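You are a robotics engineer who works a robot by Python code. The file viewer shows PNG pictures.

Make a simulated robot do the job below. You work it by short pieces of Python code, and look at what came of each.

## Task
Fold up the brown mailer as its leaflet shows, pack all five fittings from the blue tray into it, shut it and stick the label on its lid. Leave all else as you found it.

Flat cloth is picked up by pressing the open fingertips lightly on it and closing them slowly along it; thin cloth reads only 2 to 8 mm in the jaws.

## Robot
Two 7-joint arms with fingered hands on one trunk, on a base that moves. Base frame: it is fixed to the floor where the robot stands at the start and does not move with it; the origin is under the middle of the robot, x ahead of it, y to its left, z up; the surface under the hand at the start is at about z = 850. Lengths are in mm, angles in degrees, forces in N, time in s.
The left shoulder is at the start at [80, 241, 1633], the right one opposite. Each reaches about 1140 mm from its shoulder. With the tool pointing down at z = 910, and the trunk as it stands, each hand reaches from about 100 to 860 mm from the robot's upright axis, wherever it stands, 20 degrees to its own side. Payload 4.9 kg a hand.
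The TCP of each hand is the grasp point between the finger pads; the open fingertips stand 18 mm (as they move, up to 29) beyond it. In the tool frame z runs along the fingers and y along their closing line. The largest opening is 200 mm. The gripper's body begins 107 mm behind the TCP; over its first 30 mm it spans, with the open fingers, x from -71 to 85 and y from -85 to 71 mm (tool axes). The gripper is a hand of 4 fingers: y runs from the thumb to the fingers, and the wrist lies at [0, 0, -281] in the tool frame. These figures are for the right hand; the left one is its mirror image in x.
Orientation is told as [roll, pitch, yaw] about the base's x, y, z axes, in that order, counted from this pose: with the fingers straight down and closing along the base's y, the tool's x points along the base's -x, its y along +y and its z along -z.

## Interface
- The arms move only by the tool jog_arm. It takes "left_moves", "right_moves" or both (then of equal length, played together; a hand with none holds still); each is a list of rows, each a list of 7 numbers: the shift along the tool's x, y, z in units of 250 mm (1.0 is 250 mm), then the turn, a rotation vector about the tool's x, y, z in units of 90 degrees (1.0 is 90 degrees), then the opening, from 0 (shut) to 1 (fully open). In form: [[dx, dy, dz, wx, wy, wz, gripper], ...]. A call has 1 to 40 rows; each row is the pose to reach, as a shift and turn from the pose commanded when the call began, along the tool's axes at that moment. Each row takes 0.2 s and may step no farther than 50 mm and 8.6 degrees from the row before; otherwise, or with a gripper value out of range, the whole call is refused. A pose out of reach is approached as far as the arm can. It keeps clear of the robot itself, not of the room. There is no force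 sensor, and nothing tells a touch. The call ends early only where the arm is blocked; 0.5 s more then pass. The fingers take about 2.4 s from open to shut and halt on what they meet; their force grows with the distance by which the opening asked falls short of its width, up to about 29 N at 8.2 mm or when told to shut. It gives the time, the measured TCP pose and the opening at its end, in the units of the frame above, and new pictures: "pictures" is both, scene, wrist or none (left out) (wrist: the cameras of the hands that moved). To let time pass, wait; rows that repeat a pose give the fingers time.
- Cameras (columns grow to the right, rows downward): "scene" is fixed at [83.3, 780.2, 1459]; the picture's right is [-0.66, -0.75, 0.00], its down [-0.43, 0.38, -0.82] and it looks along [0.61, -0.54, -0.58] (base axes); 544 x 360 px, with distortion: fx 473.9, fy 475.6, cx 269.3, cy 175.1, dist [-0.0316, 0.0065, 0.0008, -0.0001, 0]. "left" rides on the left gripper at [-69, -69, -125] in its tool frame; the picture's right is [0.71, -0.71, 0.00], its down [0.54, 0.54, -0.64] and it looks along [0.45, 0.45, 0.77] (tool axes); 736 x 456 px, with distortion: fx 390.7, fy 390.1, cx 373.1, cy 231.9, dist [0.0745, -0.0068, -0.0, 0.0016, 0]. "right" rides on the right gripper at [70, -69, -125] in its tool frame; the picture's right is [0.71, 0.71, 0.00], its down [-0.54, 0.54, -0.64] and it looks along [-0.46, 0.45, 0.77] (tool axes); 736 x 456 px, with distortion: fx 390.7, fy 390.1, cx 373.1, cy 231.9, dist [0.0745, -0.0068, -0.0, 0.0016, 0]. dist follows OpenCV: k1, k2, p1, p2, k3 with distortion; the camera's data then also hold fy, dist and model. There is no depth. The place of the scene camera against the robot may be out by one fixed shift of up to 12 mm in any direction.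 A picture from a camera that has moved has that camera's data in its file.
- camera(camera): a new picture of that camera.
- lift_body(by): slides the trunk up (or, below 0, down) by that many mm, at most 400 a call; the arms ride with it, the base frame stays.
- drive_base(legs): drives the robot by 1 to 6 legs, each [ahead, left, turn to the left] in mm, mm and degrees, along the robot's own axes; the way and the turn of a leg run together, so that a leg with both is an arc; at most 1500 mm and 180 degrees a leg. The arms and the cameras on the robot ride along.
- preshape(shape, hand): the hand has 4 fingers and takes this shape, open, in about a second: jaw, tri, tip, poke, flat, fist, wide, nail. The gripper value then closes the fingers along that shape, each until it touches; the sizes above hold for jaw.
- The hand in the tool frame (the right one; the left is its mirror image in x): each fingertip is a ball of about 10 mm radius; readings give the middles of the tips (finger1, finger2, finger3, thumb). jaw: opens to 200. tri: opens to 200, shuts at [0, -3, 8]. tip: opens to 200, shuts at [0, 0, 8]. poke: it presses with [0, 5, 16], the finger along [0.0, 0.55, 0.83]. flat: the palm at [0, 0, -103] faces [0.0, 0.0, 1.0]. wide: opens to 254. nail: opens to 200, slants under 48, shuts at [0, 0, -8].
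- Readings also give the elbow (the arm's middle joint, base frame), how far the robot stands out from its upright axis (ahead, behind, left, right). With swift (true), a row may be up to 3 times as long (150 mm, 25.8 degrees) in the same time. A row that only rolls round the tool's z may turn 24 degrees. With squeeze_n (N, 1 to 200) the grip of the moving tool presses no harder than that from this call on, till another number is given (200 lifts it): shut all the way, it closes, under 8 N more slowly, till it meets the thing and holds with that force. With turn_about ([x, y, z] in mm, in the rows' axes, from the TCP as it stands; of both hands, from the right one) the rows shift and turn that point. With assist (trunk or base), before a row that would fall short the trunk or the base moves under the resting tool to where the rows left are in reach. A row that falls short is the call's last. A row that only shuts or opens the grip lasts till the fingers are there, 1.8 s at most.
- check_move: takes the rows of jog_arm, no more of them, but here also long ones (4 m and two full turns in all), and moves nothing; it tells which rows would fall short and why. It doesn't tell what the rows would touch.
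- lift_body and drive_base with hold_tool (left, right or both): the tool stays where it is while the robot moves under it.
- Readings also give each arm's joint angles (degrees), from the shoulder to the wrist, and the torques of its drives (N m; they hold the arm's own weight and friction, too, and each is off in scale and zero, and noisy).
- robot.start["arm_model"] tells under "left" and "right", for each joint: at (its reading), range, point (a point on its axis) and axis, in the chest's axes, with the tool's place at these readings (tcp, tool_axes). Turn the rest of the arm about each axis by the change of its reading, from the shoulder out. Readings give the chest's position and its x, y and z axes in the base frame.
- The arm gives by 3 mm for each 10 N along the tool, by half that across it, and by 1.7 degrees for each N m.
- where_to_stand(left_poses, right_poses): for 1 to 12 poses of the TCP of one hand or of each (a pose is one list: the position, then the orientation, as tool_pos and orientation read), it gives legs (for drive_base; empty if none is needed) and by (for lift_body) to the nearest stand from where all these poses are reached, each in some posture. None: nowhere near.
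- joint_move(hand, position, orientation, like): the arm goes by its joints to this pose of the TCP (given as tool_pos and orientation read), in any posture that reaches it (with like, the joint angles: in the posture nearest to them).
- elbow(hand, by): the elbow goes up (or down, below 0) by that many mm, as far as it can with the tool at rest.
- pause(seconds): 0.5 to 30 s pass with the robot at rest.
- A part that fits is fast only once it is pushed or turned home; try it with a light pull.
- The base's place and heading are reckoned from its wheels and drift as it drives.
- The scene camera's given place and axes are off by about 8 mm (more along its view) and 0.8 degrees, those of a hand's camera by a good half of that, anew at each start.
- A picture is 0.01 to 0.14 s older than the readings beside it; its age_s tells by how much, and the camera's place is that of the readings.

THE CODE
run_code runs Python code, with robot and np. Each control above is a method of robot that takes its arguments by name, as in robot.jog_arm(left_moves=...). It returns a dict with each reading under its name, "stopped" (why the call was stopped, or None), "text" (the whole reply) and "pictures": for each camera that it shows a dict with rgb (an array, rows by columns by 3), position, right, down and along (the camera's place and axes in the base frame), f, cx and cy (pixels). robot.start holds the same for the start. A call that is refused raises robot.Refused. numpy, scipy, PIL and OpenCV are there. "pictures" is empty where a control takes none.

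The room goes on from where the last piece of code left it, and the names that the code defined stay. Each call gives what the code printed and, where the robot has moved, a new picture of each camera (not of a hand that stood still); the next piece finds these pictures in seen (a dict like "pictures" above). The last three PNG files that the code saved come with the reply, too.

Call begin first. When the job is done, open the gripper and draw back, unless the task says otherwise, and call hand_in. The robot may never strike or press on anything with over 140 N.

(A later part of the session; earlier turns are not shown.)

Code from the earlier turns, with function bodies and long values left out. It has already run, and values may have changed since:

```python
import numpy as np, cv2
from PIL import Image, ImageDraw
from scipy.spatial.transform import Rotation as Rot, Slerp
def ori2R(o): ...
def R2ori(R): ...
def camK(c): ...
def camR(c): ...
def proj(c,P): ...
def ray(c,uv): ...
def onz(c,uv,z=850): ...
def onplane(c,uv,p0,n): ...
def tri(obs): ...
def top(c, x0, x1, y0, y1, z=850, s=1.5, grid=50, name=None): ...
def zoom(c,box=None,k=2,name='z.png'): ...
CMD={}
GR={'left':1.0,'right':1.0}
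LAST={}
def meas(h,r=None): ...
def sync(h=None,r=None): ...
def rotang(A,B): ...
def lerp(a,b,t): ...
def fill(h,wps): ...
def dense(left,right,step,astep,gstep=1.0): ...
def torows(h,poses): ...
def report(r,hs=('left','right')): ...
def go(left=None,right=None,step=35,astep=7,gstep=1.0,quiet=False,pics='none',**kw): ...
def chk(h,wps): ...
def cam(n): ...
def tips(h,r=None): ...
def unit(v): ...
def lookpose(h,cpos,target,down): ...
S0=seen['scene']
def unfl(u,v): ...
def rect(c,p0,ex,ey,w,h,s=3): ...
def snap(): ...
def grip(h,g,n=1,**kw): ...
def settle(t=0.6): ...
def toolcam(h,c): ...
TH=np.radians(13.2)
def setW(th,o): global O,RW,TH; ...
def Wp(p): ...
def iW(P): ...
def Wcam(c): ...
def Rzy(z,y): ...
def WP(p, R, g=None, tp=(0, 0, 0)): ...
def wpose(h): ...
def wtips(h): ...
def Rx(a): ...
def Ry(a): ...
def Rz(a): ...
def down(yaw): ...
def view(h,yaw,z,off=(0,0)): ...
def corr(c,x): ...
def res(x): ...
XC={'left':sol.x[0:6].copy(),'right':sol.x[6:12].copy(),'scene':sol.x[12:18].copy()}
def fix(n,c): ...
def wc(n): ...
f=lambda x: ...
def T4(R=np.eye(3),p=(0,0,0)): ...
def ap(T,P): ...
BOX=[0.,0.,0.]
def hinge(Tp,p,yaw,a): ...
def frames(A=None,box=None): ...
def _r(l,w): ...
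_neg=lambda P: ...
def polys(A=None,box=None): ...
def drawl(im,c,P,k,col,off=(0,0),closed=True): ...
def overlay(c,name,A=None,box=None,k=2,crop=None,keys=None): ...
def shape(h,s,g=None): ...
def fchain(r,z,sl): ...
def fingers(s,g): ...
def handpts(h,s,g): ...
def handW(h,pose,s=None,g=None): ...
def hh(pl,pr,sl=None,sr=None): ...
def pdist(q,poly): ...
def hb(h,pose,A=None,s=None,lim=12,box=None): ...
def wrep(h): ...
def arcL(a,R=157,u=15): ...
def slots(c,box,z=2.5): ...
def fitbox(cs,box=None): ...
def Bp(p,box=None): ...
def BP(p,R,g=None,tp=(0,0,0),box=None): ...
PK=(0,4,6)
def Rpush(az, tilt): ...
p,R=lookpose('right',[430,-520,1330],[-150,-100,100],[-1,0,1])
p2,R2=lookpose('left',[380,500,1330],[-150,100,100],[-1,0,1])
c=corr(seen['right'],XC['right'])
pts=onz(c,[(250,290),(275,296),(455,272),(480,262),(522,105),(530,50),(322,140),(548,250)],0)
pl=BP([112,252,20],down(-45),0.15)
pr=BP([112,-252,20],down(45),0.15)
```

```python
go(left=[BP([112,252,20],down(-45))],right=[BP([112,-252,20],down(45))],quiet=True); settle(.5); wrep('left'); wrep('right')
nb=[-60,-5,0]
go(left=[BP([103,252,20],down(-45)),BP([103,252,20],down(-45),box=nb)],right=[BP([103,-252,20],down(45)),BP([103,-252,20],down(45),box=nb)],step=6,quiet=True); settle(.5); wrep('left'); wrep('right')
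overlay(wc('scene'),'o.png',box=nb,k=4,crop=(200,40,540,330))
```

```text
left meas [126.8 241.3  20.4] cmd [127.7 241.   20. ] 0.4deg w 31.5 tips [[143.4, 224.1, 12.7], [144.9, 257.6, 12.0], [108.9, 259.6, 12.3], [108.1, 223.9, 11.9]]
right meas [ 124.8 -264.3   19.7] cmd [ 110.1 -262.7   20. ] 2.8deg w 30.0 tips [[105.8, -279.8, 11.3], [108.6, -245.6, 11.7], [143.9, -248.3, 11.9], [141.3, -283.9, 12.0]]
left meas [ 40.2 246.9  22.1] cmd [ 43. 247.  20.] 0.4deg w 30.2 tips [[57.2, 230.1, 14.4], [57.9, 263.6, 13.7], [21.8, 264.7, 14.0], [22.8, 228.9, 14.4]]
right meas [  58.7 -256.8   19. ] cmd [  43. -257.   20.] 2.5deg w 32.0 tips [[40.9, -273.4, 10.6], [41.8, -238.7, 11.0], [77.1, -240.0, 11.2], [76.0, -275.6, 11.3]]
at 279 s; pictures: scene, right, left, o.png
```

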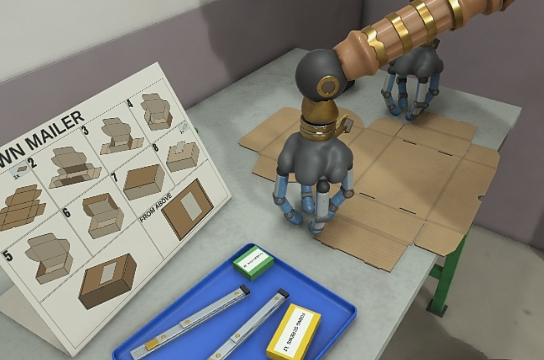

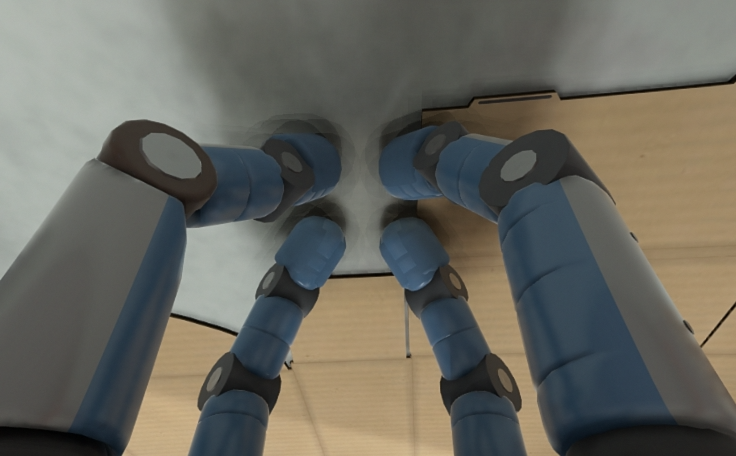

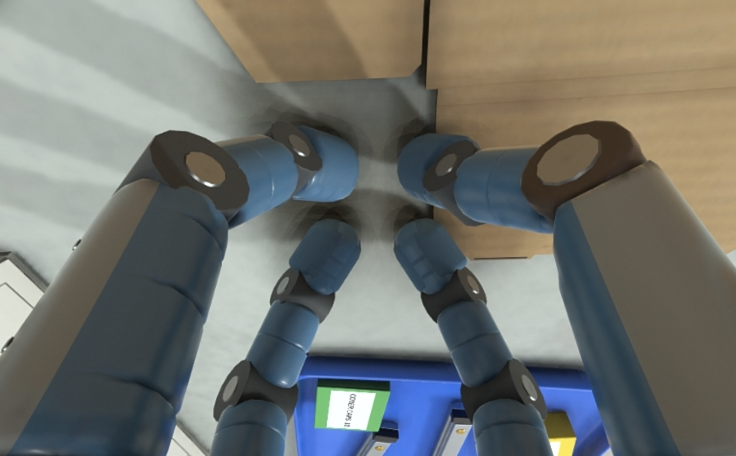

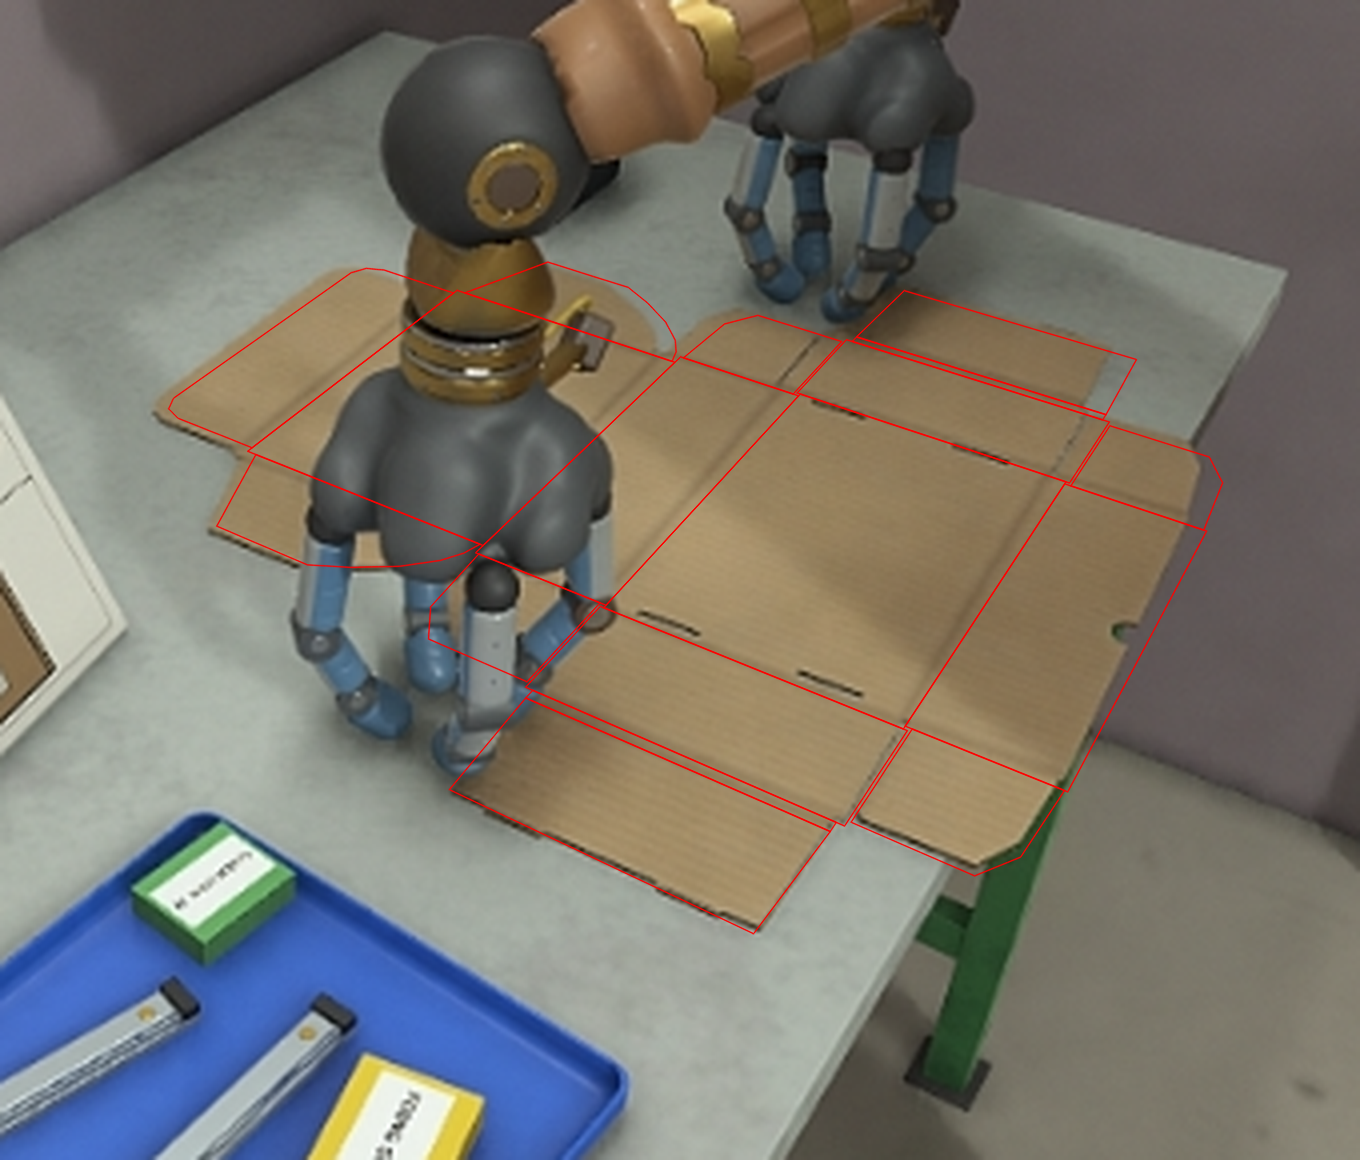

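```python
print(LAST['r']['text'][:300])
_go=go
def go(left=None,right=None,step=30,astep=6,**kw):
    r=_go(left,right,step=step,astep=astep,**kw)
    t=r['text']
    for ln in t.split('\n'):
        if 'short' in ln or 'limit' in ln or 'block' in ln: print('!!',ln[:300])
    for h,w in(('left',left),('right',right)):
        if w:
            p,R=meas(h); e=np.linalg.norm(p-CMD[h][0]); a=rotang(R,CMD[h][1])
            if e>7 or a>1.5: print('!! err',h,(p-CMD[h][0])@RW,round(a,1))
    return r
sync('right'); sync('left'); CMD['right']=(CMD['right'][0]+[0,0,0.5],CMD['right'][1])
go(left=[BP([103,252,20],down(-45),box=nb)],right=[BP([103,-252,20],down(45),box=nb)],step=5,quiet=True); settle(.5); wrep('left'); wrep('right')
nb=[-142,0,0]
go(left=[BP([102,252,20],down(-45),box=nb)],right=[BP([102,-252,20],down(45),box=nb)],step=6,quiet=True); settle(.5); wrep('left'); wrep('right')
overlay(wc('scene'),'o.png',box=nb,k=4,crop=(200,40,544,330))
```

```text
clock: 279.1
left_tool_pos: [541.1, 266.8, 872.1]
left_orientation: [0.3, 0.1, -32.4]
left_gripper_width: 30.2
left_shape: jaw
left_fingertips: [[-23.9, 0.2, 7.7], [-0.6, 24.3, 8.5], [25.6, -0.5, 8.1], [-0.5, -25.0, 7.6]]
left_joint angles: [-52.6, 55.9, 123.7, 91.1, -50.3, -62.9, -1.4]
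left_joint t
left meas [ 44.7 247.5  19.5] cmd [ 43. 247.  20.] 0.4deg w 30.3 tips [[61.9, 230.8, 11.8], [62.3, 264.3, 10.9], [26.2, 265.1, 11.4], [27.5, 229.3, 12.0]]
right meas [  43.7 -256.2   20.7] cmd [  43. -257.   20.] 0.4deg w 31.8 tips [[25.8, -272.7, 12.4], [27.3, -238.9, 12.9], [61.5, -238.8, 12.8], [61.7, -274.5, 13.0]]
left meas [-38.2 253.1  18.6] cmd [-40. 252.  20.] 0.4deg w 30.8 tips [[-19.6, 235.3, 10.9], [-20.7, 269.9, 10.0], [-55.3, 271.4, 10.4], [-56.8, 235.3, 11.0]]
right meas [ -40.3 -250.5   19. ] cmd [ -40. -252.   20.] 0.4deg w 31.3 tips [[-58.2, -266.9, 10.7], [-56.8, -233.2, 11.2], [-22.5, -233.1, 11.1], [-22.3, -268.7, 11.3]]
at 285 s; pictures: scene, right, left, o.png
```

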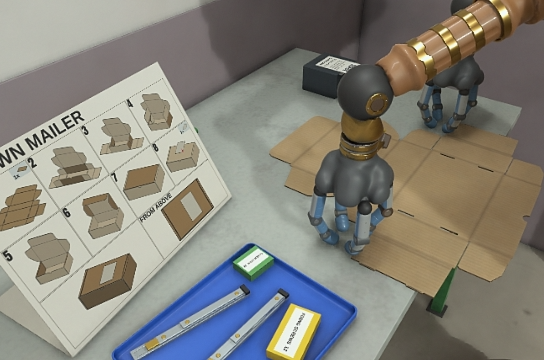

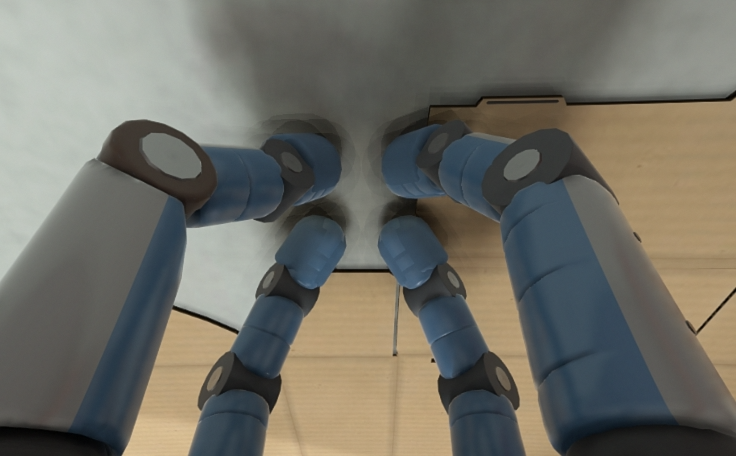

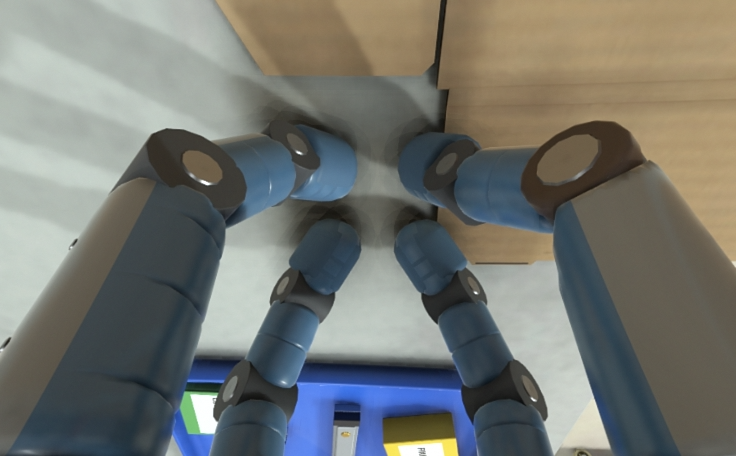

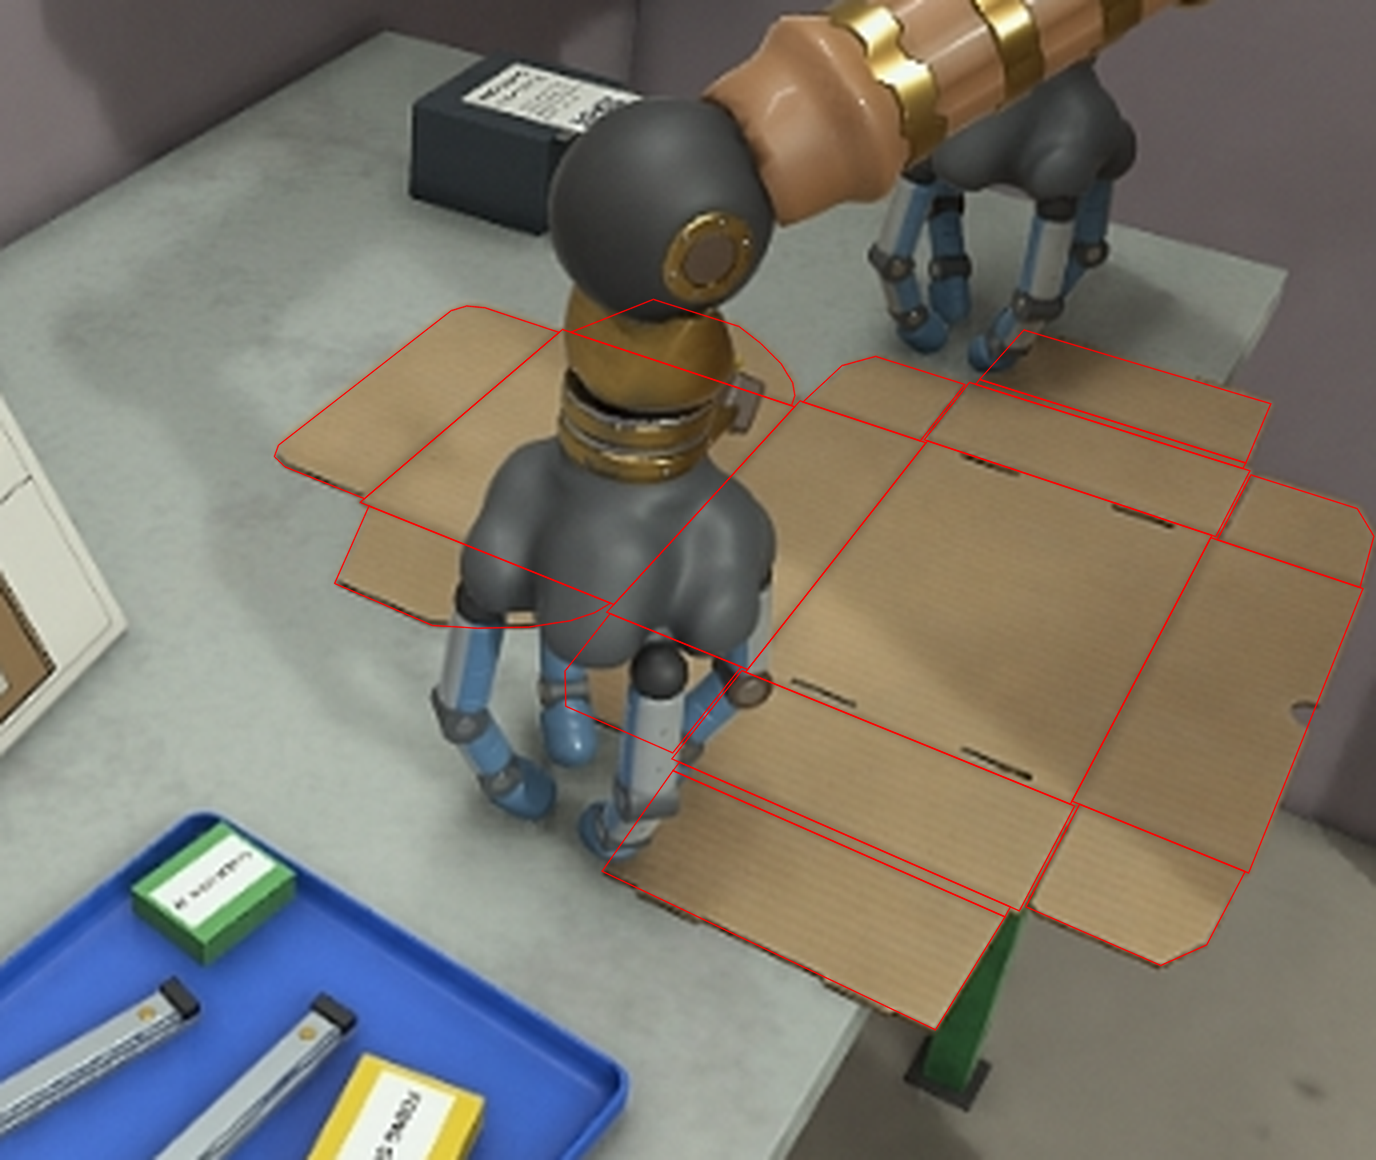

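```python
BOX[:]=nb
go(left=[BP([112,252,22],down(-45)),BP([112,252,200],down(-45),1.0)],right=[BP([112,-252,22],down(45)),BP([112,-252,200],down(45),1.0)],quiet=True)
go(left=[BP([20,130,220],down(45))],right=[BP([20,-300,250],down(45))]); settle(1)
cL=wc('left'); b1=fitbox([cL]); b1r=fitbox([wc('right')])
r=robot.drive_base(legs=[[-155,-145,0],[0,0,12.8]]); LAST['r']=r; print(r['text']); sync()
print(r['pictures']['scene']['position'],r['pictures']['scene']['along'])
```

```text
left pos [ 412.6  118.9 1068.3] ori [ 0.  -0.2 58.2] w 199.4 err [ 3.7  2.  -1.7] 0.4deg q [-70  90 136 129 -57 -56  79]
right pos [ 501.1 -302.4 1095.9] ori [ 0.   0.  57.4] w 199.2 err [-3.1  0.  -4.1] 0.4deg q [  62   86 -124  122   66  -64  -80]
box [-141.3   -1.4    0.2] 3 0.5
box [-144.5    1.4   -0.3] 2 0.3
clock: 295.0
left_tool_pos: [225.0, 59.3, 1069.2]
left_orientation: [0.1, 0.1, 70.3]
left_gripper_width: 199.4
left_shape: jaw
left_fingertips: [[-109.9, 0.0, 8.9], [0.0, 110.3, 8.1], [110.7, 0.1, 8.2], [0.8, -109.8, 7.7]]
left_joint angles: [-70.4, 90.5, 136.3, 129.0, -56.6, -55.5, 79.0]
left_joint torques: [-2.47, 25.28, -8.08, 4.46, 0.4, 0.08, 0.16]
left_elbow: [137.3, -253.5, 1603.3]
right_tool_pos: [400.3, -331.3, 1097.0]
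right_orientation: [-0.1, -0.2, 69.7]
right_gripper_width: 199.2
right_shape: jaw
right_fingertips: [[109.9, 0.5, 8.4], [0.2, 109.9, 7.4], [-111.1, 0.0, 8.0], [-0.1, -110.3, 8.3]]
right_joint angles: [62.2, 85.9, -124.3, 122.4, 66.0, -64.1, -80.4]
right_joint torques: [2.12, 23.82, 10.82, 2.6, 0.09, 0.13, -0.02]
right_elbow: [288.2, -679.2, 1576.8]
trunk travel left (down, up): [-647.0, 193.0]
robot x, y, heading: [-155.5, -145.8, 12.3]
stands out: [608.0, 300.0, 337.0, 707.0]
chest position: [-146.7, -145.8, 1628.4]
chest axes: [[0.9775, 0.2109, -0.0037], [-0.2109, 0.9775, 0.0022], [0.0041, -0.0014, 1.0]]
[  83.3  780.2 1459. ] [ 0.61 -0.54 -0.58]
at 295 s; pictures: scene, right, left
```

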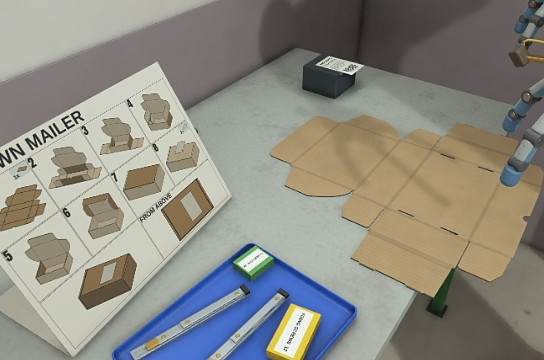

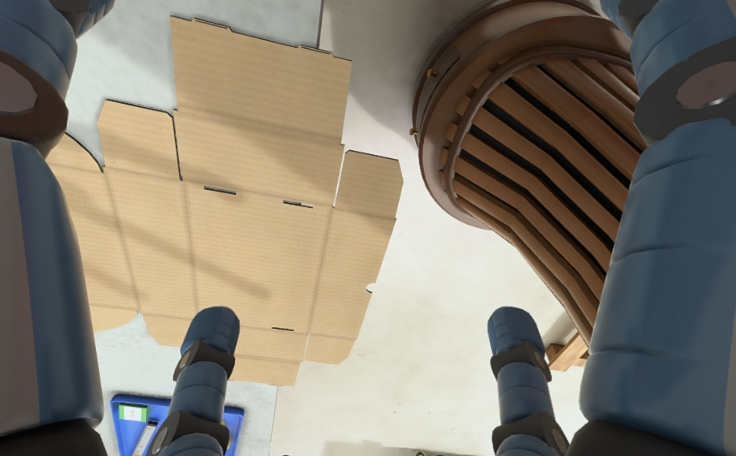

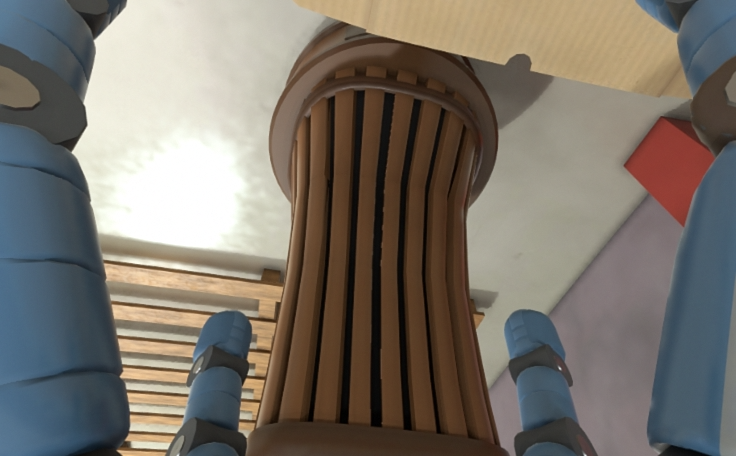

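```python
def jm(h,pose,like=None):
    kw={} if like is None else {'like':list(map(float,like))}
    r=robot.joint_move(hand=h,position=list(map(float,pose[0])),orientation=list(map(float,R2ori(pose[1]))),**kw); LAST['r']=r
    if r['stopped']: print(r['text'][:400])
    CMD[h]=(np.array(pose[0],float),pose[1]); r=settle(0.5); report(r,[h]); print('elbow',iW(r[h+'_elbow']).round(0))
    if np.linalg.norm(meas(h)[0]-pose[0])>4: sync(h)
go(left=[WP([-200,250,300],down(0))])
jm('left',WP([-180,250,260],down(-45)),[15,25,-30,100,15,-105,40])
go(left=[WP([-170,60,200],down(-135))],right=[WP([-142,-330,230],down(45))]); settle(1)
c1=wc('left'); c2=wc('right'); b2=fitbox([c1]); b2r=fitbox([c2])
print(iW(LAST['r']['left_elbow']),iW(LAST['r']['right_elbow']))
```

```text
left pos [ 306.6  215.8 1150.7] ori [ 0.1  0.  12.7] w 199.4 err [ 0.4 -0.8  0.7] 0.1deg q [-57  80 112 123 -69 -77  20]
left pos [ 325.9  221.7 1109.9] ori [  0.   -0.1 -32.1] w 199.4 err [ 0.2  0.7 -0.1] 0.1deg q [  68   51  -99  118   51 -100   94]
elbow [-478.  543.  493.]
left pos [ 378.    38.1 1048.4] ori [  -0.2    0.2 -122.3] w 199.4 err [ 0.4  0.1 -1.6] 0.3deg q [  38   61 -107  106   57  -84   30]
right pos [ 488.4 -337.  1078.3] ori [ 0.1  0.1 58. ] w 199.2 err [-2.9 -0.9 -1.7] 0.2deg q [  59   83 -120  108   72  -64  -81]
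box [-139.2   -3.1   -0.6] 3 0.7
box [-139.7   -1.9   -0.6] 2 0.6
[-315.23  444.07  554.5 ] [-394.36 -603.04  701.4 ]
at 318 s; pictures: scene, right, left
```

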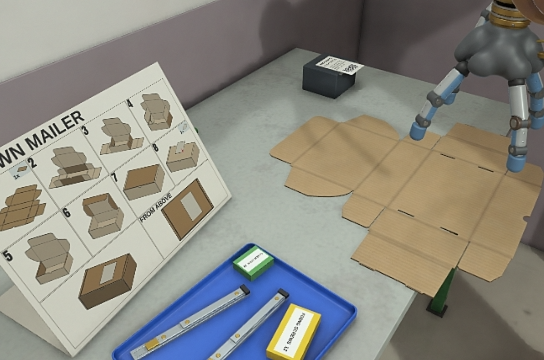

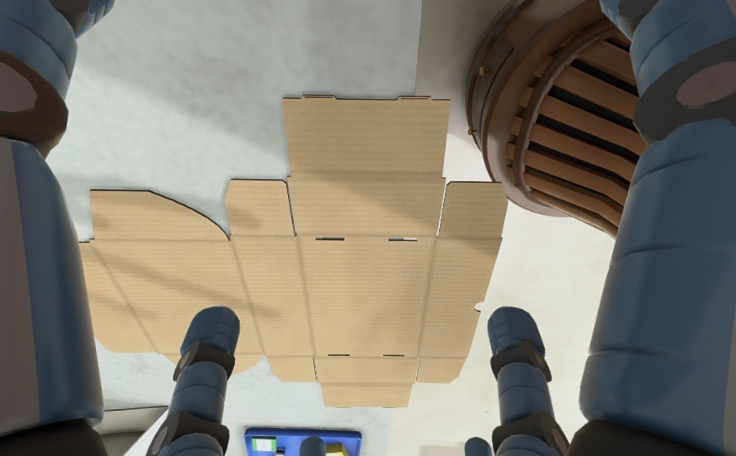

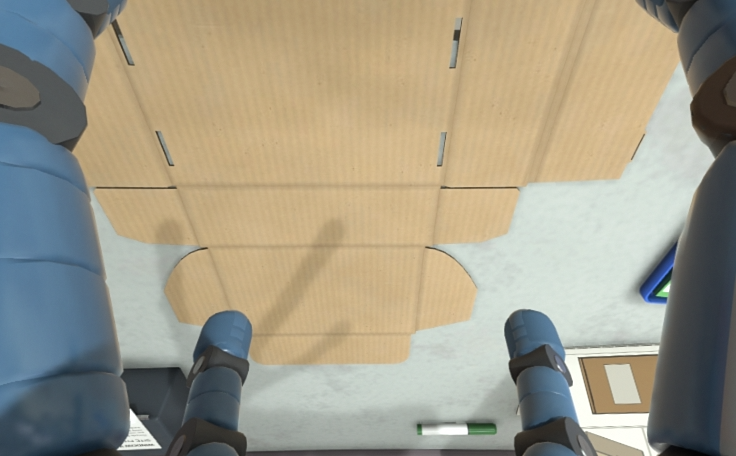

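```python
SCW={k:v for k,v in fix('scene',S0).items() if k!='rgb'}
def fix(n,c):
    if n=='scene': d=dict(SCW); d['rgb']=c['rgb']; return d
    return Wcam(corr(c,XC[n]))
cen=Wp([-139.5,-2.5,0]); th=TH+np.radians(-0.6)
setW(th,(cen-Rz(np.degrees(th))@[-142.5,0,0])[:2]); BOX[:]=[-142.5,0,0]
fitbox([wc('left')]); fitbox([wc('right')])
def wallpt(key,a,r,y,off=-11,A=None):
    AA=dict(A or {}); AA[key]=a; return ap(frames(AA)[key],[r,y,off])
HOLD=BP([30,-70,18],down(45),0.2)
print(hb('right',HOLD))
for a in (-5,0,30,60,90,110,130,150):
    t=np.interp(a,[0,90,150],[45,40,15])
    ps=WP(wallpt('F',a,66,-70),Rpush(0,t),None,PK); print(a,hb('left',ps,dict(F=max(a,0)),s='poke'),hh(ps,HOLD,sl='poke'),hb('right',HOLD,dict(F=max(a,0))))
chk('left',[WP(wallpt('F',-5,66,-70),Rpush(0,45),None,PK)])
```

```text
box [-142.1   -0.6   -0. ] 3 0.7
box [-142.8    0.6    0. ] 2 0.5
['floor:f1.2 -3', 'floor:f2.2 -3', 'floor:f3.2 -3', 'floor:f4.2 -3', 'table:f1.2 0']
-5 ['F:f1.1 6', 'F:f3.2 7', 'F:f4.2 3', 'eFL:f3.1 8', 'table:f4.2 -25'] (123, 'f2.1', 'f2.0') ['floor:f1.2 -3', 'floor:f2.2 -3', 'floor:f3.2 -3', 'floor:f4.2 -3', 'table:f1.2 0']
0 ['F:f1.1 10', 'F:f3.1 11', 'F:f4.2 -3', 'eFL:f3.1 12', 'table:f4.2 -20'] (124, 'f2.1', 'f2.0') ['floor:f1.2 -3', 'floor:f2.2 -3', 'floor:f3.2 -3', 'floor:f4.2 -3', 'table:f1.2 0']
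30 ['F:f4.2 0'] (123, 'f2.1', 'f2.0') ['floor:f1.2 -3', 'floor:f2.2 -3', 'floor:f3.2 -3', 'floor:f4.2 -3', 'table:f1.2 0']
60 ['F:f4.2 0'] (111, 'f2.1', 'body') ['floor:f1.2 -3', 'floor:f2.2 -3', 'floor:f3.2 -3', 'floor:f4.2 -3', 'table:f1.2 0']
90 ['F:f4.2 0'] (86, 'f1.1', 'f2.0') ['floor:f1.2 -3', 'floor:f2.2 -3', 'floor:f3.2 -3', 'floor:f4.2 -3', 'table:f1.2 0']
110 ['F:f4.2 0'] (61, 'f1.1', 'f2.0') ['floor:f1.2 -3', 'floor:f2.2 -3', 'floor:f3.2 -3', 'floor:f4.2 -3', 'table:f1.2 0']
130 ['F:f4.2 0'] (37, 'f1.1', 'f2.0') ['floor:f1.2 -3', 'floor:f2.2 -3', 'floor:f3.2 -3', 'floor:f4.2 -3', 'F:f1.0 2', 'F:f2.0 2', 'eFR:f1.0 5', 'table:f1.2 0']
150 ['F:f4.2 0'] (14, 'f1.1', 'f2.0') ['floor:f1.2 -3', 'floor:f2.2 -3', 'floor:f3.2 -3', 'floor:f4.2 -3', 'F:f1.1 -4', 'F:f2.1 -4', 'eFR:f1.1 8', 'table:f1.2 0']
every row is in reach
left fingertips at the last pose, as now bent (base frame): [[286.0, -86.0, 831.0], [338.0, 37.0, 908.0], [239.0, 129.0, 831.0], [186.0, 5.0, 753.0]]
at 318 s; pictures: scene
```

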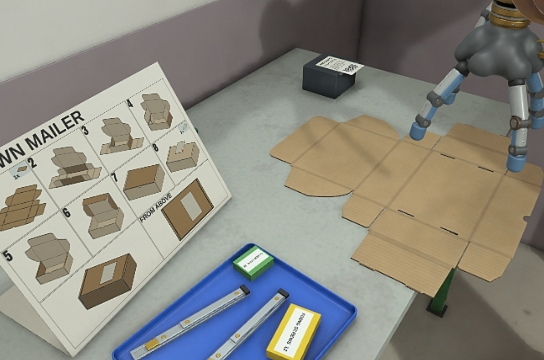

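```python
def FP(a,r=66,off=-11):
    t=np.interp(a,[0,90,150],[45,40,15]); return WP(wallpt('F',a,r,-70,off),Rpush(0,t),None,PK)
go(left=[WP([-330,130,200],down(-90))],quiet=True)
shape('left','poke')
go(right=[BP([30,-70,120],down(45),0.2)],quiet=True); settle(1)
go(right=[BP([30,-70,30],down(45))],quiet=True); go(right=[HOLD],step=4,quiet=True)
go(left=[WP([-350,70,80],Rpush(0,45),None,PK),WP([-335,70,-18],Rpush(0,45),None,PK)],quiet=True)
go(left=[FP(-5,68)],step=10,quiet=True); settle(.5); wrep('left'); wrep('right')
go(left=[FP(a) for a in range(0,46,5)],step=10,quiet=True); settle(.5); wrep('left'); print(LAST['r']['left_joint torques'])
a=overlay(wc('scene'),None,dict(F=45),k=3,crop=(300,60,544,330))
go(left=[FP(a) for a in range(40,-1,-10)],step=15,quiet=True); settle(1)
b=overlay(wc('scene'),None,dict(F=20),k=3,crop=(300,60,544,330))
Image.fromarray(np.hstack([a,b])).save('o.png')
```

```text
!! left hand out of reach, approached as far as the arm can: row 6 (row 6: joint 3 at its end (1 is at the shoulder); short by 14.0 mm and 5.0 degrees)
!! err left [ -5.94  21.74 139.89] 16.0
!! err left [ -6.31  19.1  127.87] 16.0
left meas [-303.9   89.4  114. ] cmd [-297.4   70.   -14. ] 16.0deg w 0.0 tips [[-322.4, 56.2, 147.3], [-291.8, 89.9, 163.5], [-322.5, 123.8, 146.9], [-299.9, 89.3, 107.0]]
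right meas [-112.1  -70.8   23.2] cmd [-112.5  -70.    18. ] 0.4deg w 40.3 tips [[-133.2, -92.2, 14.4], [-133.3, -50.1, 15.8], [-91.3, -49.8, 15.3], [-91.7, -91.1, 14.6]]
!! err left [  9.39  20.38 122.49] 16.0
left meas [-276.4   89.2  163.9] cmd [-284.9   70.    42.1] 16.1deg w 0.0 tips [[-293.5, 56.1, 198.0], [-262.1, 89.7, 212.8], [-293.4, 123.7, 197.6], [-272.7, 89.1, 156.7]]
[-1.86, 17.76, 8.58, 9.16, -0.87, -0.26, 0.06]
!! err left [ -4.14  19.07 126.79] 16.1
at 339 s; pictures: scene, right, left, o.png
```

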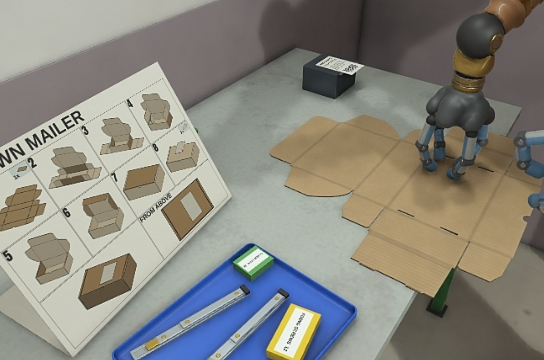

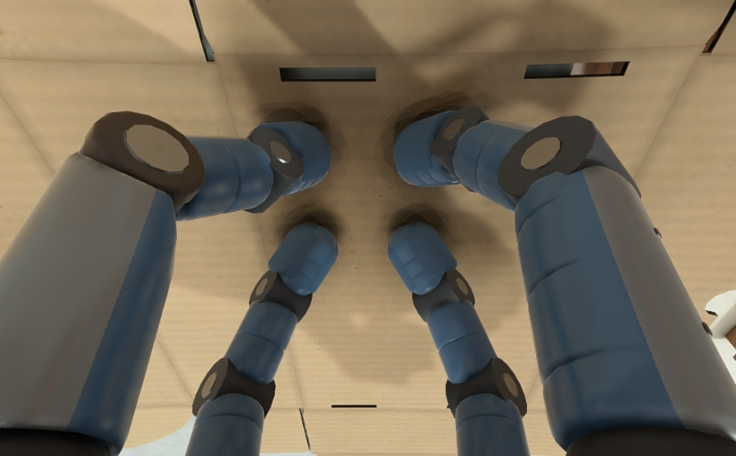

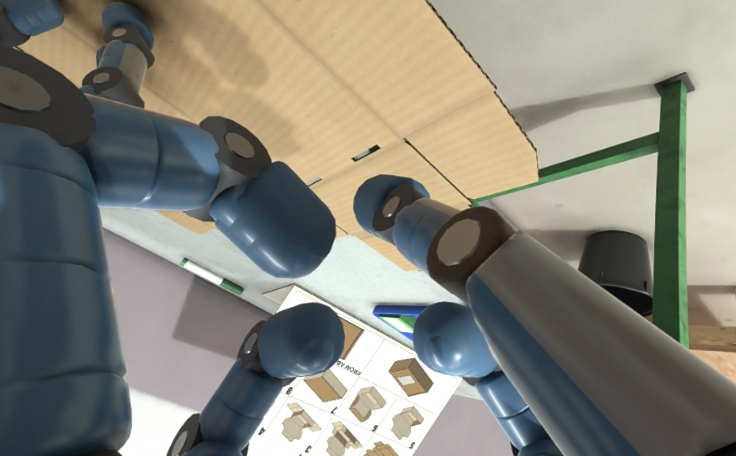

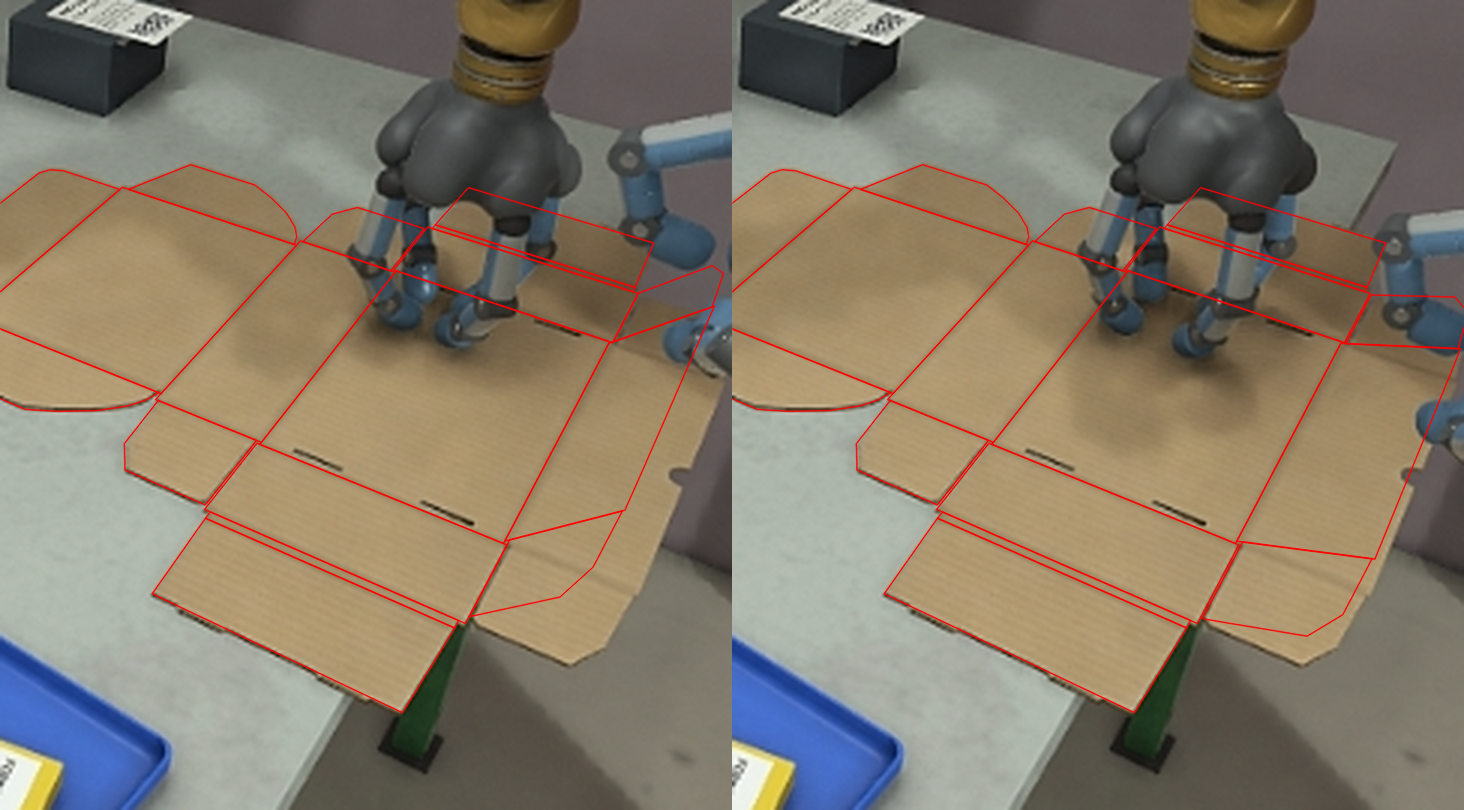

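```python
def go(left=None,right=None,step=30,astep=6,gstep=1.0,quiet=True,pics='none',check=True,**kw):
    D=dense(left,right,step,astep,gstep); n=len(next(iter(D.values()))); i=0
    while i<n:
        j=min(n,i+40)
        while j>i+1 and any(rotang(CMD[h][1],D[h][k][1])>150 for h in D for k in range(i,j)): j-=1
        args={h+'_moves':torows(h,D[h][i:j]) for h in D}
        if check:
            t=robot.check_move(**args)['text']
            if 'fall short' in t: print('CHECK rows',i,j,n,t[:500]); raise RuntimeError('would fall short')
        r=robot.jog_arm(pictures=pics if j==n else 'none',**args,**kw); LAST['r']=r
        for h in D: CMD[h]=D[h][j-1][:2]; GR[h]=D[h][j-1][2]
        bad=[ln for ln in r['text'].split('\n') if 'short' in ln or 'blocked' in ln]
        if r['stopped'] or bad:
            print('STOPPED',r['stopped'],bad,'rows',i,j,n); settle(.5); report(LAST['r'],D.keys())
            for h in D: sync(h)
            raise RuntimeError('stopped')
        i=j
    for h in D:
        p,R=meas(h); e=np.linalg.norm(p-CMD[h][0]); a=rotang(R,CMD[h][1])
        if e>7 or a>1.5: print('!! err',h,(p-CMD[h][0])@RW,round(a,1))
    if not quiet: report(r,D.keys())
    return r
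def elb(h,by):
    r=robot.elbow(hand=h,by=by); LAST['r']=r; print(h,'elbow',iW(r[h+'_elbow']).round(0),np.round(r[h+'_joint angles']).astype(int),r['stopped'])
sync('left'); print(LAST['r']['left_joint angles'],iW(LAST['r']['left_elbow']),LAST['r']['right_joint angles'],iW(LAST['r']['right_elbow']))
elb('left',-200)
chk('left',[WP([-350,70,80],Rpush(0,45),None,PK),WP([-335,70,-18],Rpush(0,45),None,PK),FP(-5,68),FP(45),FP(90),FP(130)])
```

```text
[47.8, 55.4, -141.6, 122.4, 2.9, -82.5, 105.2] [-395.69  480.41  497.3 ] [24.1, 59.8, -117.8, 74.1, 63.6, -58.5, -69.4] [-293.53 -364.3   539.7 ]
left elbow [-588.  473.  403.] [  81   37 -146  122   -8  -81   73] None
left hand would fall short: row 1, 2, 3, 4 (row 1: joint 3 at its end (1 is at the shoulder); short by 45.0 mm and 10.0 degrees; another posture of the arm reaches the last pose; with assist the robot looks for a place from which the rows are in reach)
left fingertips at the last pose, as now bent (base frame): [[347.0, 6.0, 949.0], [370.0, 45.0, 963.0], [332.0, 72.0, 949.0], [357.0, 43.0, 907.0]]
at 341 s; pictures: scene
```

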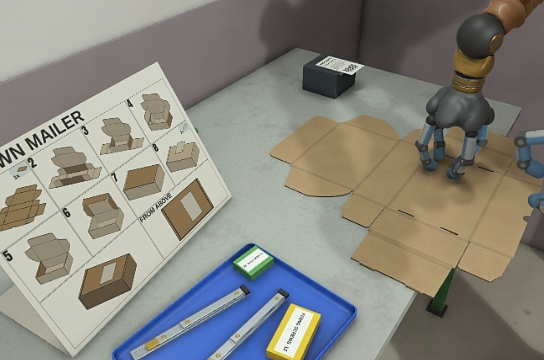

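```python
kin=r'''
AM=robot.start['arm_model']
def chest():
    r=LAST['r']; return T4(np.array(r['chest axes']).T,r['chest position'])
def fk(h,q,full=False):
    m=AM[h]; T=np.eye(4); pts=[];axs=[]
    for i in range(7):
        a=unit(m['axis'][i]); p=np.array(m['point'][i]); pts.append(ap(T,p)); axs.append(T[:3,:3]@a)
        R=Rot.from_rotvec(a*np.radians(q[i]-m['at'][i])).as_matrix(); T=T@T4(R,p-R@p)
    C=chest(); E=C@T@T4(np.array(m['tool_axes']).T,m['tcp'])
    return (E,ap(C,pts),np.array(axs)@C[:3,:3].T) if full else E
def ik(h,pose,q0,it=60):
    q=np.array(q0,float); rg=np.array(AM[h]['range'])
    for _ in range(it):
        E,P,A=fk(h,q,True); e=np.r_[(pose[0]-E[:3,3])/300,Rot.from_matrix(pose[1]@E[:3,:3].T).as_rotvec()]
        if np.linalg.norm(e)<2e-3: return q
        J=np.r_[np.cross(A,E[:3,3]-P).T/300,A.T]
        dq=np.degrees(J.T@np.linalg.solve(J@J.T+1e-3*np.eye(6),e)); dq*=min(1,25/np.abs(dq).max())
        q=np.clip(q+dq,rg[:,0]+1,rg[:,1]-1)
    return None
def margin(h,q):
    rg=np.array(AM[h]['range']); return np.minimum(q-rg[:,0],rg[:,1]-q).min()
def postures(h,pose,n=40,show=True):
    rg=np.array(AM[h]['range']); rs=np.random.RandomState(0); S=[]
    for _ in range(n):
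        q=ik(h,pose,rs.uniform(rg[:,0]*.7,rg[:,1]*.7))
        if q is not None and all(np.abs(q-s).max()>20 for s in S): S.append(q)
    S.sort(key=lambda q:-margin(h,q))
    if show:
        for q in S[:10]: print(q.round().astype(int),'m',round(margin(h,q)),'elbow',iW(fk(h,q,True)[1][3]).round())
    return S
def qnow(h): return np.array(LAST['r'][h+'_joint angles'])
'''
open('kin.py','w').write(kin); exec(kin)
print(fk('left',qnow('left'))[:3,3],meas('left')[0],iW(LAST['r']['chest position']))
postures('left',FP(-5)); print(); S=postures('left',FP(110))
```

```text
[242.98  37.88 970.42] [247.9  37.1 968.2] [-726.37   -0.94  780.6 ]
[-32 -25  -8  96 -46 -42  65] m 41 elbow [-782.  314.  357.]
[-73 -26  13  96 -42 -55  83] m 34 elbow [-689.  392.  360.]
[ 20 -33 -28  96 -36 -23  25] m 33 elbow [-848.  147.  387.]
[ 34 -38 -30  96 -20 -18   0] m 28 elbow [-845.   84.  406.]
[   0  -29  -22   96  136   31 -134] m 28 elbow [-832.  224.  369.]
[ 56 -47 -30  96  23 -19 -61] m 19 elbow [-802.  -21.  447.]
[ 67 -51 -28  96  36 -23 -84] m 15 elbow [-763.  -65.  470.]
[ 105  -64  -14   96 -136   49   47] m 2 elbow [-544. -127.  546.]
[-106  -31   26   96  145   66  -82] m 1 elbow [-580.  427.  379.]

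[-42 -16   8 107 -16 -66  38] m 40 elbow [-710.  299.  339.]
[ -7 -17 -17 107 -19 -63  27] m 40 elbow [-743.  239.  341.]
[-68 -18  27 107 -14 -68  47] m 39 elbow [-675.  344.  344.]
[ 43 -30 -46 107 -21 -54   0] m 36 elbow [-774.   83.  378.]
[-92 -24  41 107 -11 -70  58] m 15 elbow [-620.  393.  360.]
[ 75 -51 -46 107 -15 -44 -40] m 15 elbow [-709.  -88.  480.]
[  68   34 -133  107   -6  -73   74] m 14 elbow [-539.  437.  394.]
[-99  56 136 107 -13 -42 -51] m 8 elbow [-680. -115.  507.]
[  13  -19  -31  107  160   60 -161] m 4 elbow [-759.  194.  347.]
[ 91 -64 -39 107  -7 -40 -69] m 2 elbow [-620. -147.  555.]
at 341 s; pictures: none, as the robot has not moved
```

```python
go(left=[WP([-330,300,230],Rpush(0,20),None,PK)])
ps=WP([-360,280,200],Rpush(0,45),None,PK); q=ik('left',ps,[-20,-20,-8,100,-30,-50,50]); print(q)
jm('left',ps,q)
go(left=[WP([-350,70,80],Rpush(0,45),None,PK),WP([-335,70,-18],Rpush(0,45),None,PK)],quiet=False)
go(left=[FP(-5,68)],step=10); settle(.5); wrep('left')
```

```text
[-26.29 -54.36  12.05 137.1   -9.54 -41.68  27.71]
left pos [ 143.5  209.6 1051.2] ori [ 44.9  -0.1 -77.6] w 0.0 err [ 1.  -0.4 -0.2] 0.2deg q [-26 -55  12 138  -9 -41  27]
elbow [-952.  396.  488.]
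left pos [210.2  10.5 831.2] ori [ 45.   0. -78.] w 0.0 err [-1.1  0.5 -2.2] 0.2deg q [ -5 -33 -20  97 -51 -30  54]
left meas [-297.5   70.7  -14.5] cmd [-297.4   70.   -14. ] 0.2deg w 0.0 tips [[-324.7, 37.5, 12.3], [-299.5, 71.0, 36.4], [-324.3, 105.1, 12.1], [-291.7, 70.6, -20.2]]
at 361 s; pictures: scene, left
```

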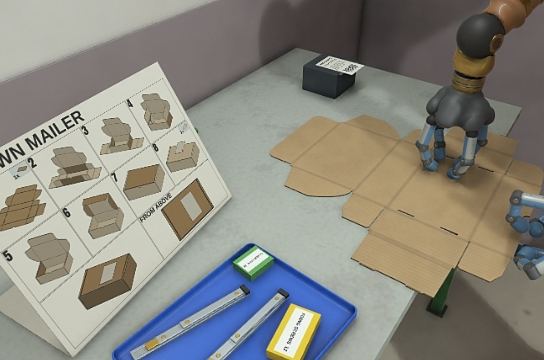

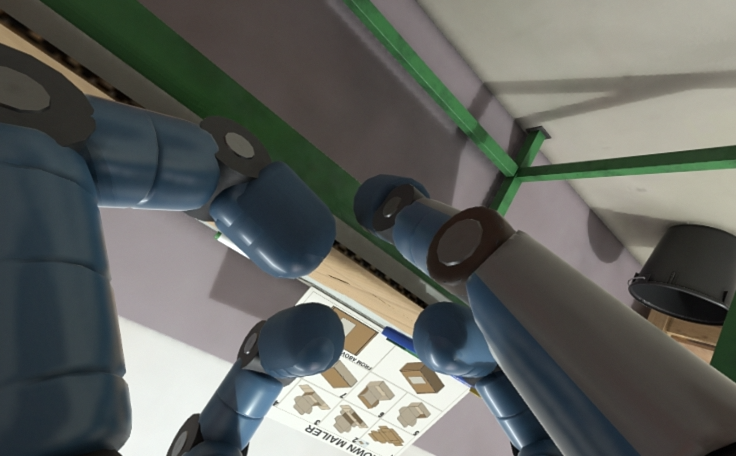

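```python
go(left=[FP(a) for a in range(0,46,5)],step=10); settle(.5); wrep('left'); print(LAST['r']['left_joint torques'])
a=overlay(wc('scene'),None,dict(F=45),k=3,crop=(300,60,544,330))
go(left=[FP(a) for a in range(40,-1,-10)],step=15); settle(1); print(LAST['r']['left_joint torques'])
b=overlay(wc('scene'),None,dict(F=20),k=3,crop=(300,60,544,330))
Image.fromarray(np.hstack([a,b])).save('o.png')
```

```text
left meas [-284.5   70.7   40.7] cmd [-284.9   70.    42.1] 0.1deg w 0.0 tips [[-310.4, 37.6, 68.8], [-284.3, 71.2, 91.6], [-310.1, 105.2, 68.4], [-279.4, 70.1, 33.8]]
[-2.5, 2.01, -2.24, 17.02, -0.9, 2.27, -0.03]
[-2.24, -0.82, -1.89, 13.03, -0.36, 0.95, -0.02]
at 367 s; pictures: scene, left, o.png
```

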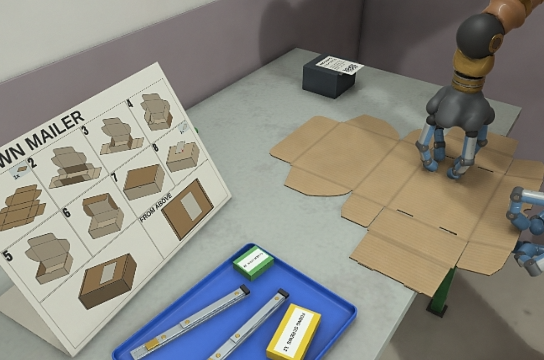

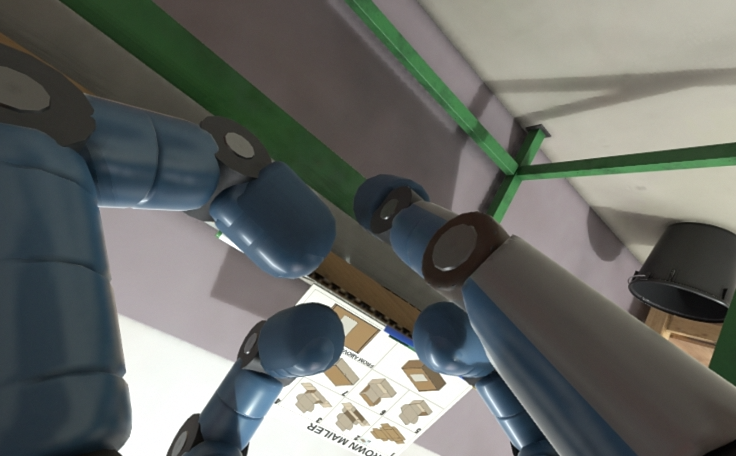

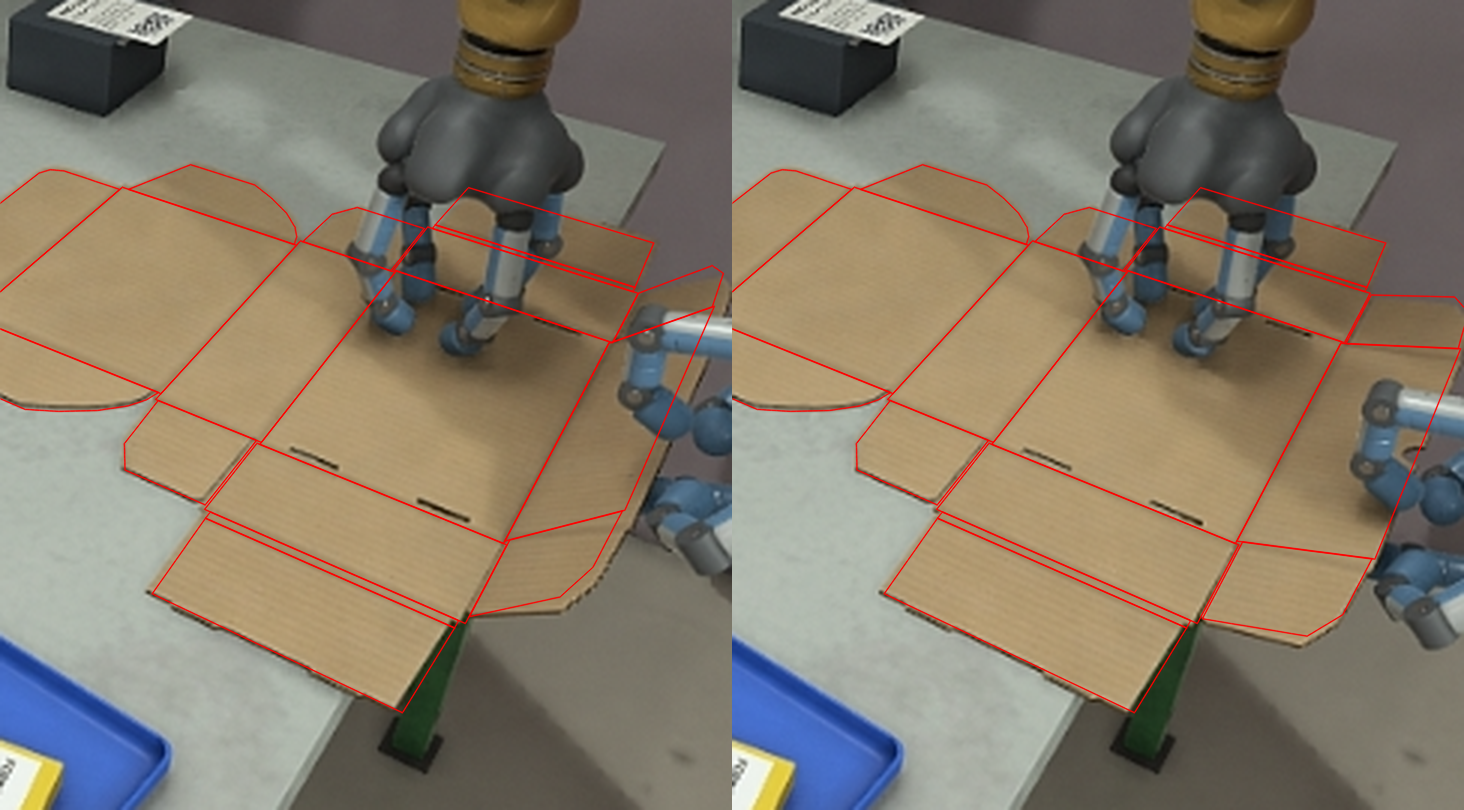

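```python
go(right=[BP([30,-70,15.5],down(45))],step=3)
BOX[:]=[-141,0,-0.3]
go(left=[FP(a,64,-9) for a in range(10,111,10)],step=10); settle(.5); wrep('left'); print(LAST['r']['left_joint torques'])
a=overlay(wc('scene'),None,dict(F=105),k=3,crop=(300,60,544,330))
go(left=[FP(a,64,-9) for a in range(100,49,-10)],step=15); settle(1); print(LAST['r']['left_joint torques'])
b=overlay(wc('scene'),None,dict(F=80),k=3,crop=(300,60,544,330))
Image.fromarray(np.hstack([a,b])).save('o.png')
overlay(wc('right'),'o2.png',dict(F=80))
```

```text
left meas [-214.5   70.4   67.4] cmd [-214.8   70.4   67.7] 0.1deg w 0.0 tips [[-234.6, 37.2, 99.8], [-204.7, 70.9, 117.4], [-234.6, 104.8, 99.4], [-211.3, 69.6, 60.3]]
[-1.58, 8.59, -0.81, 14.84, -0.26, 1.83, 0.09]
[-1.57, 0.54, -1.06, 13.47, -0.32, 1.06, -0.18]
at 375 s; pictures: scene, left, o.png, o2.png
```

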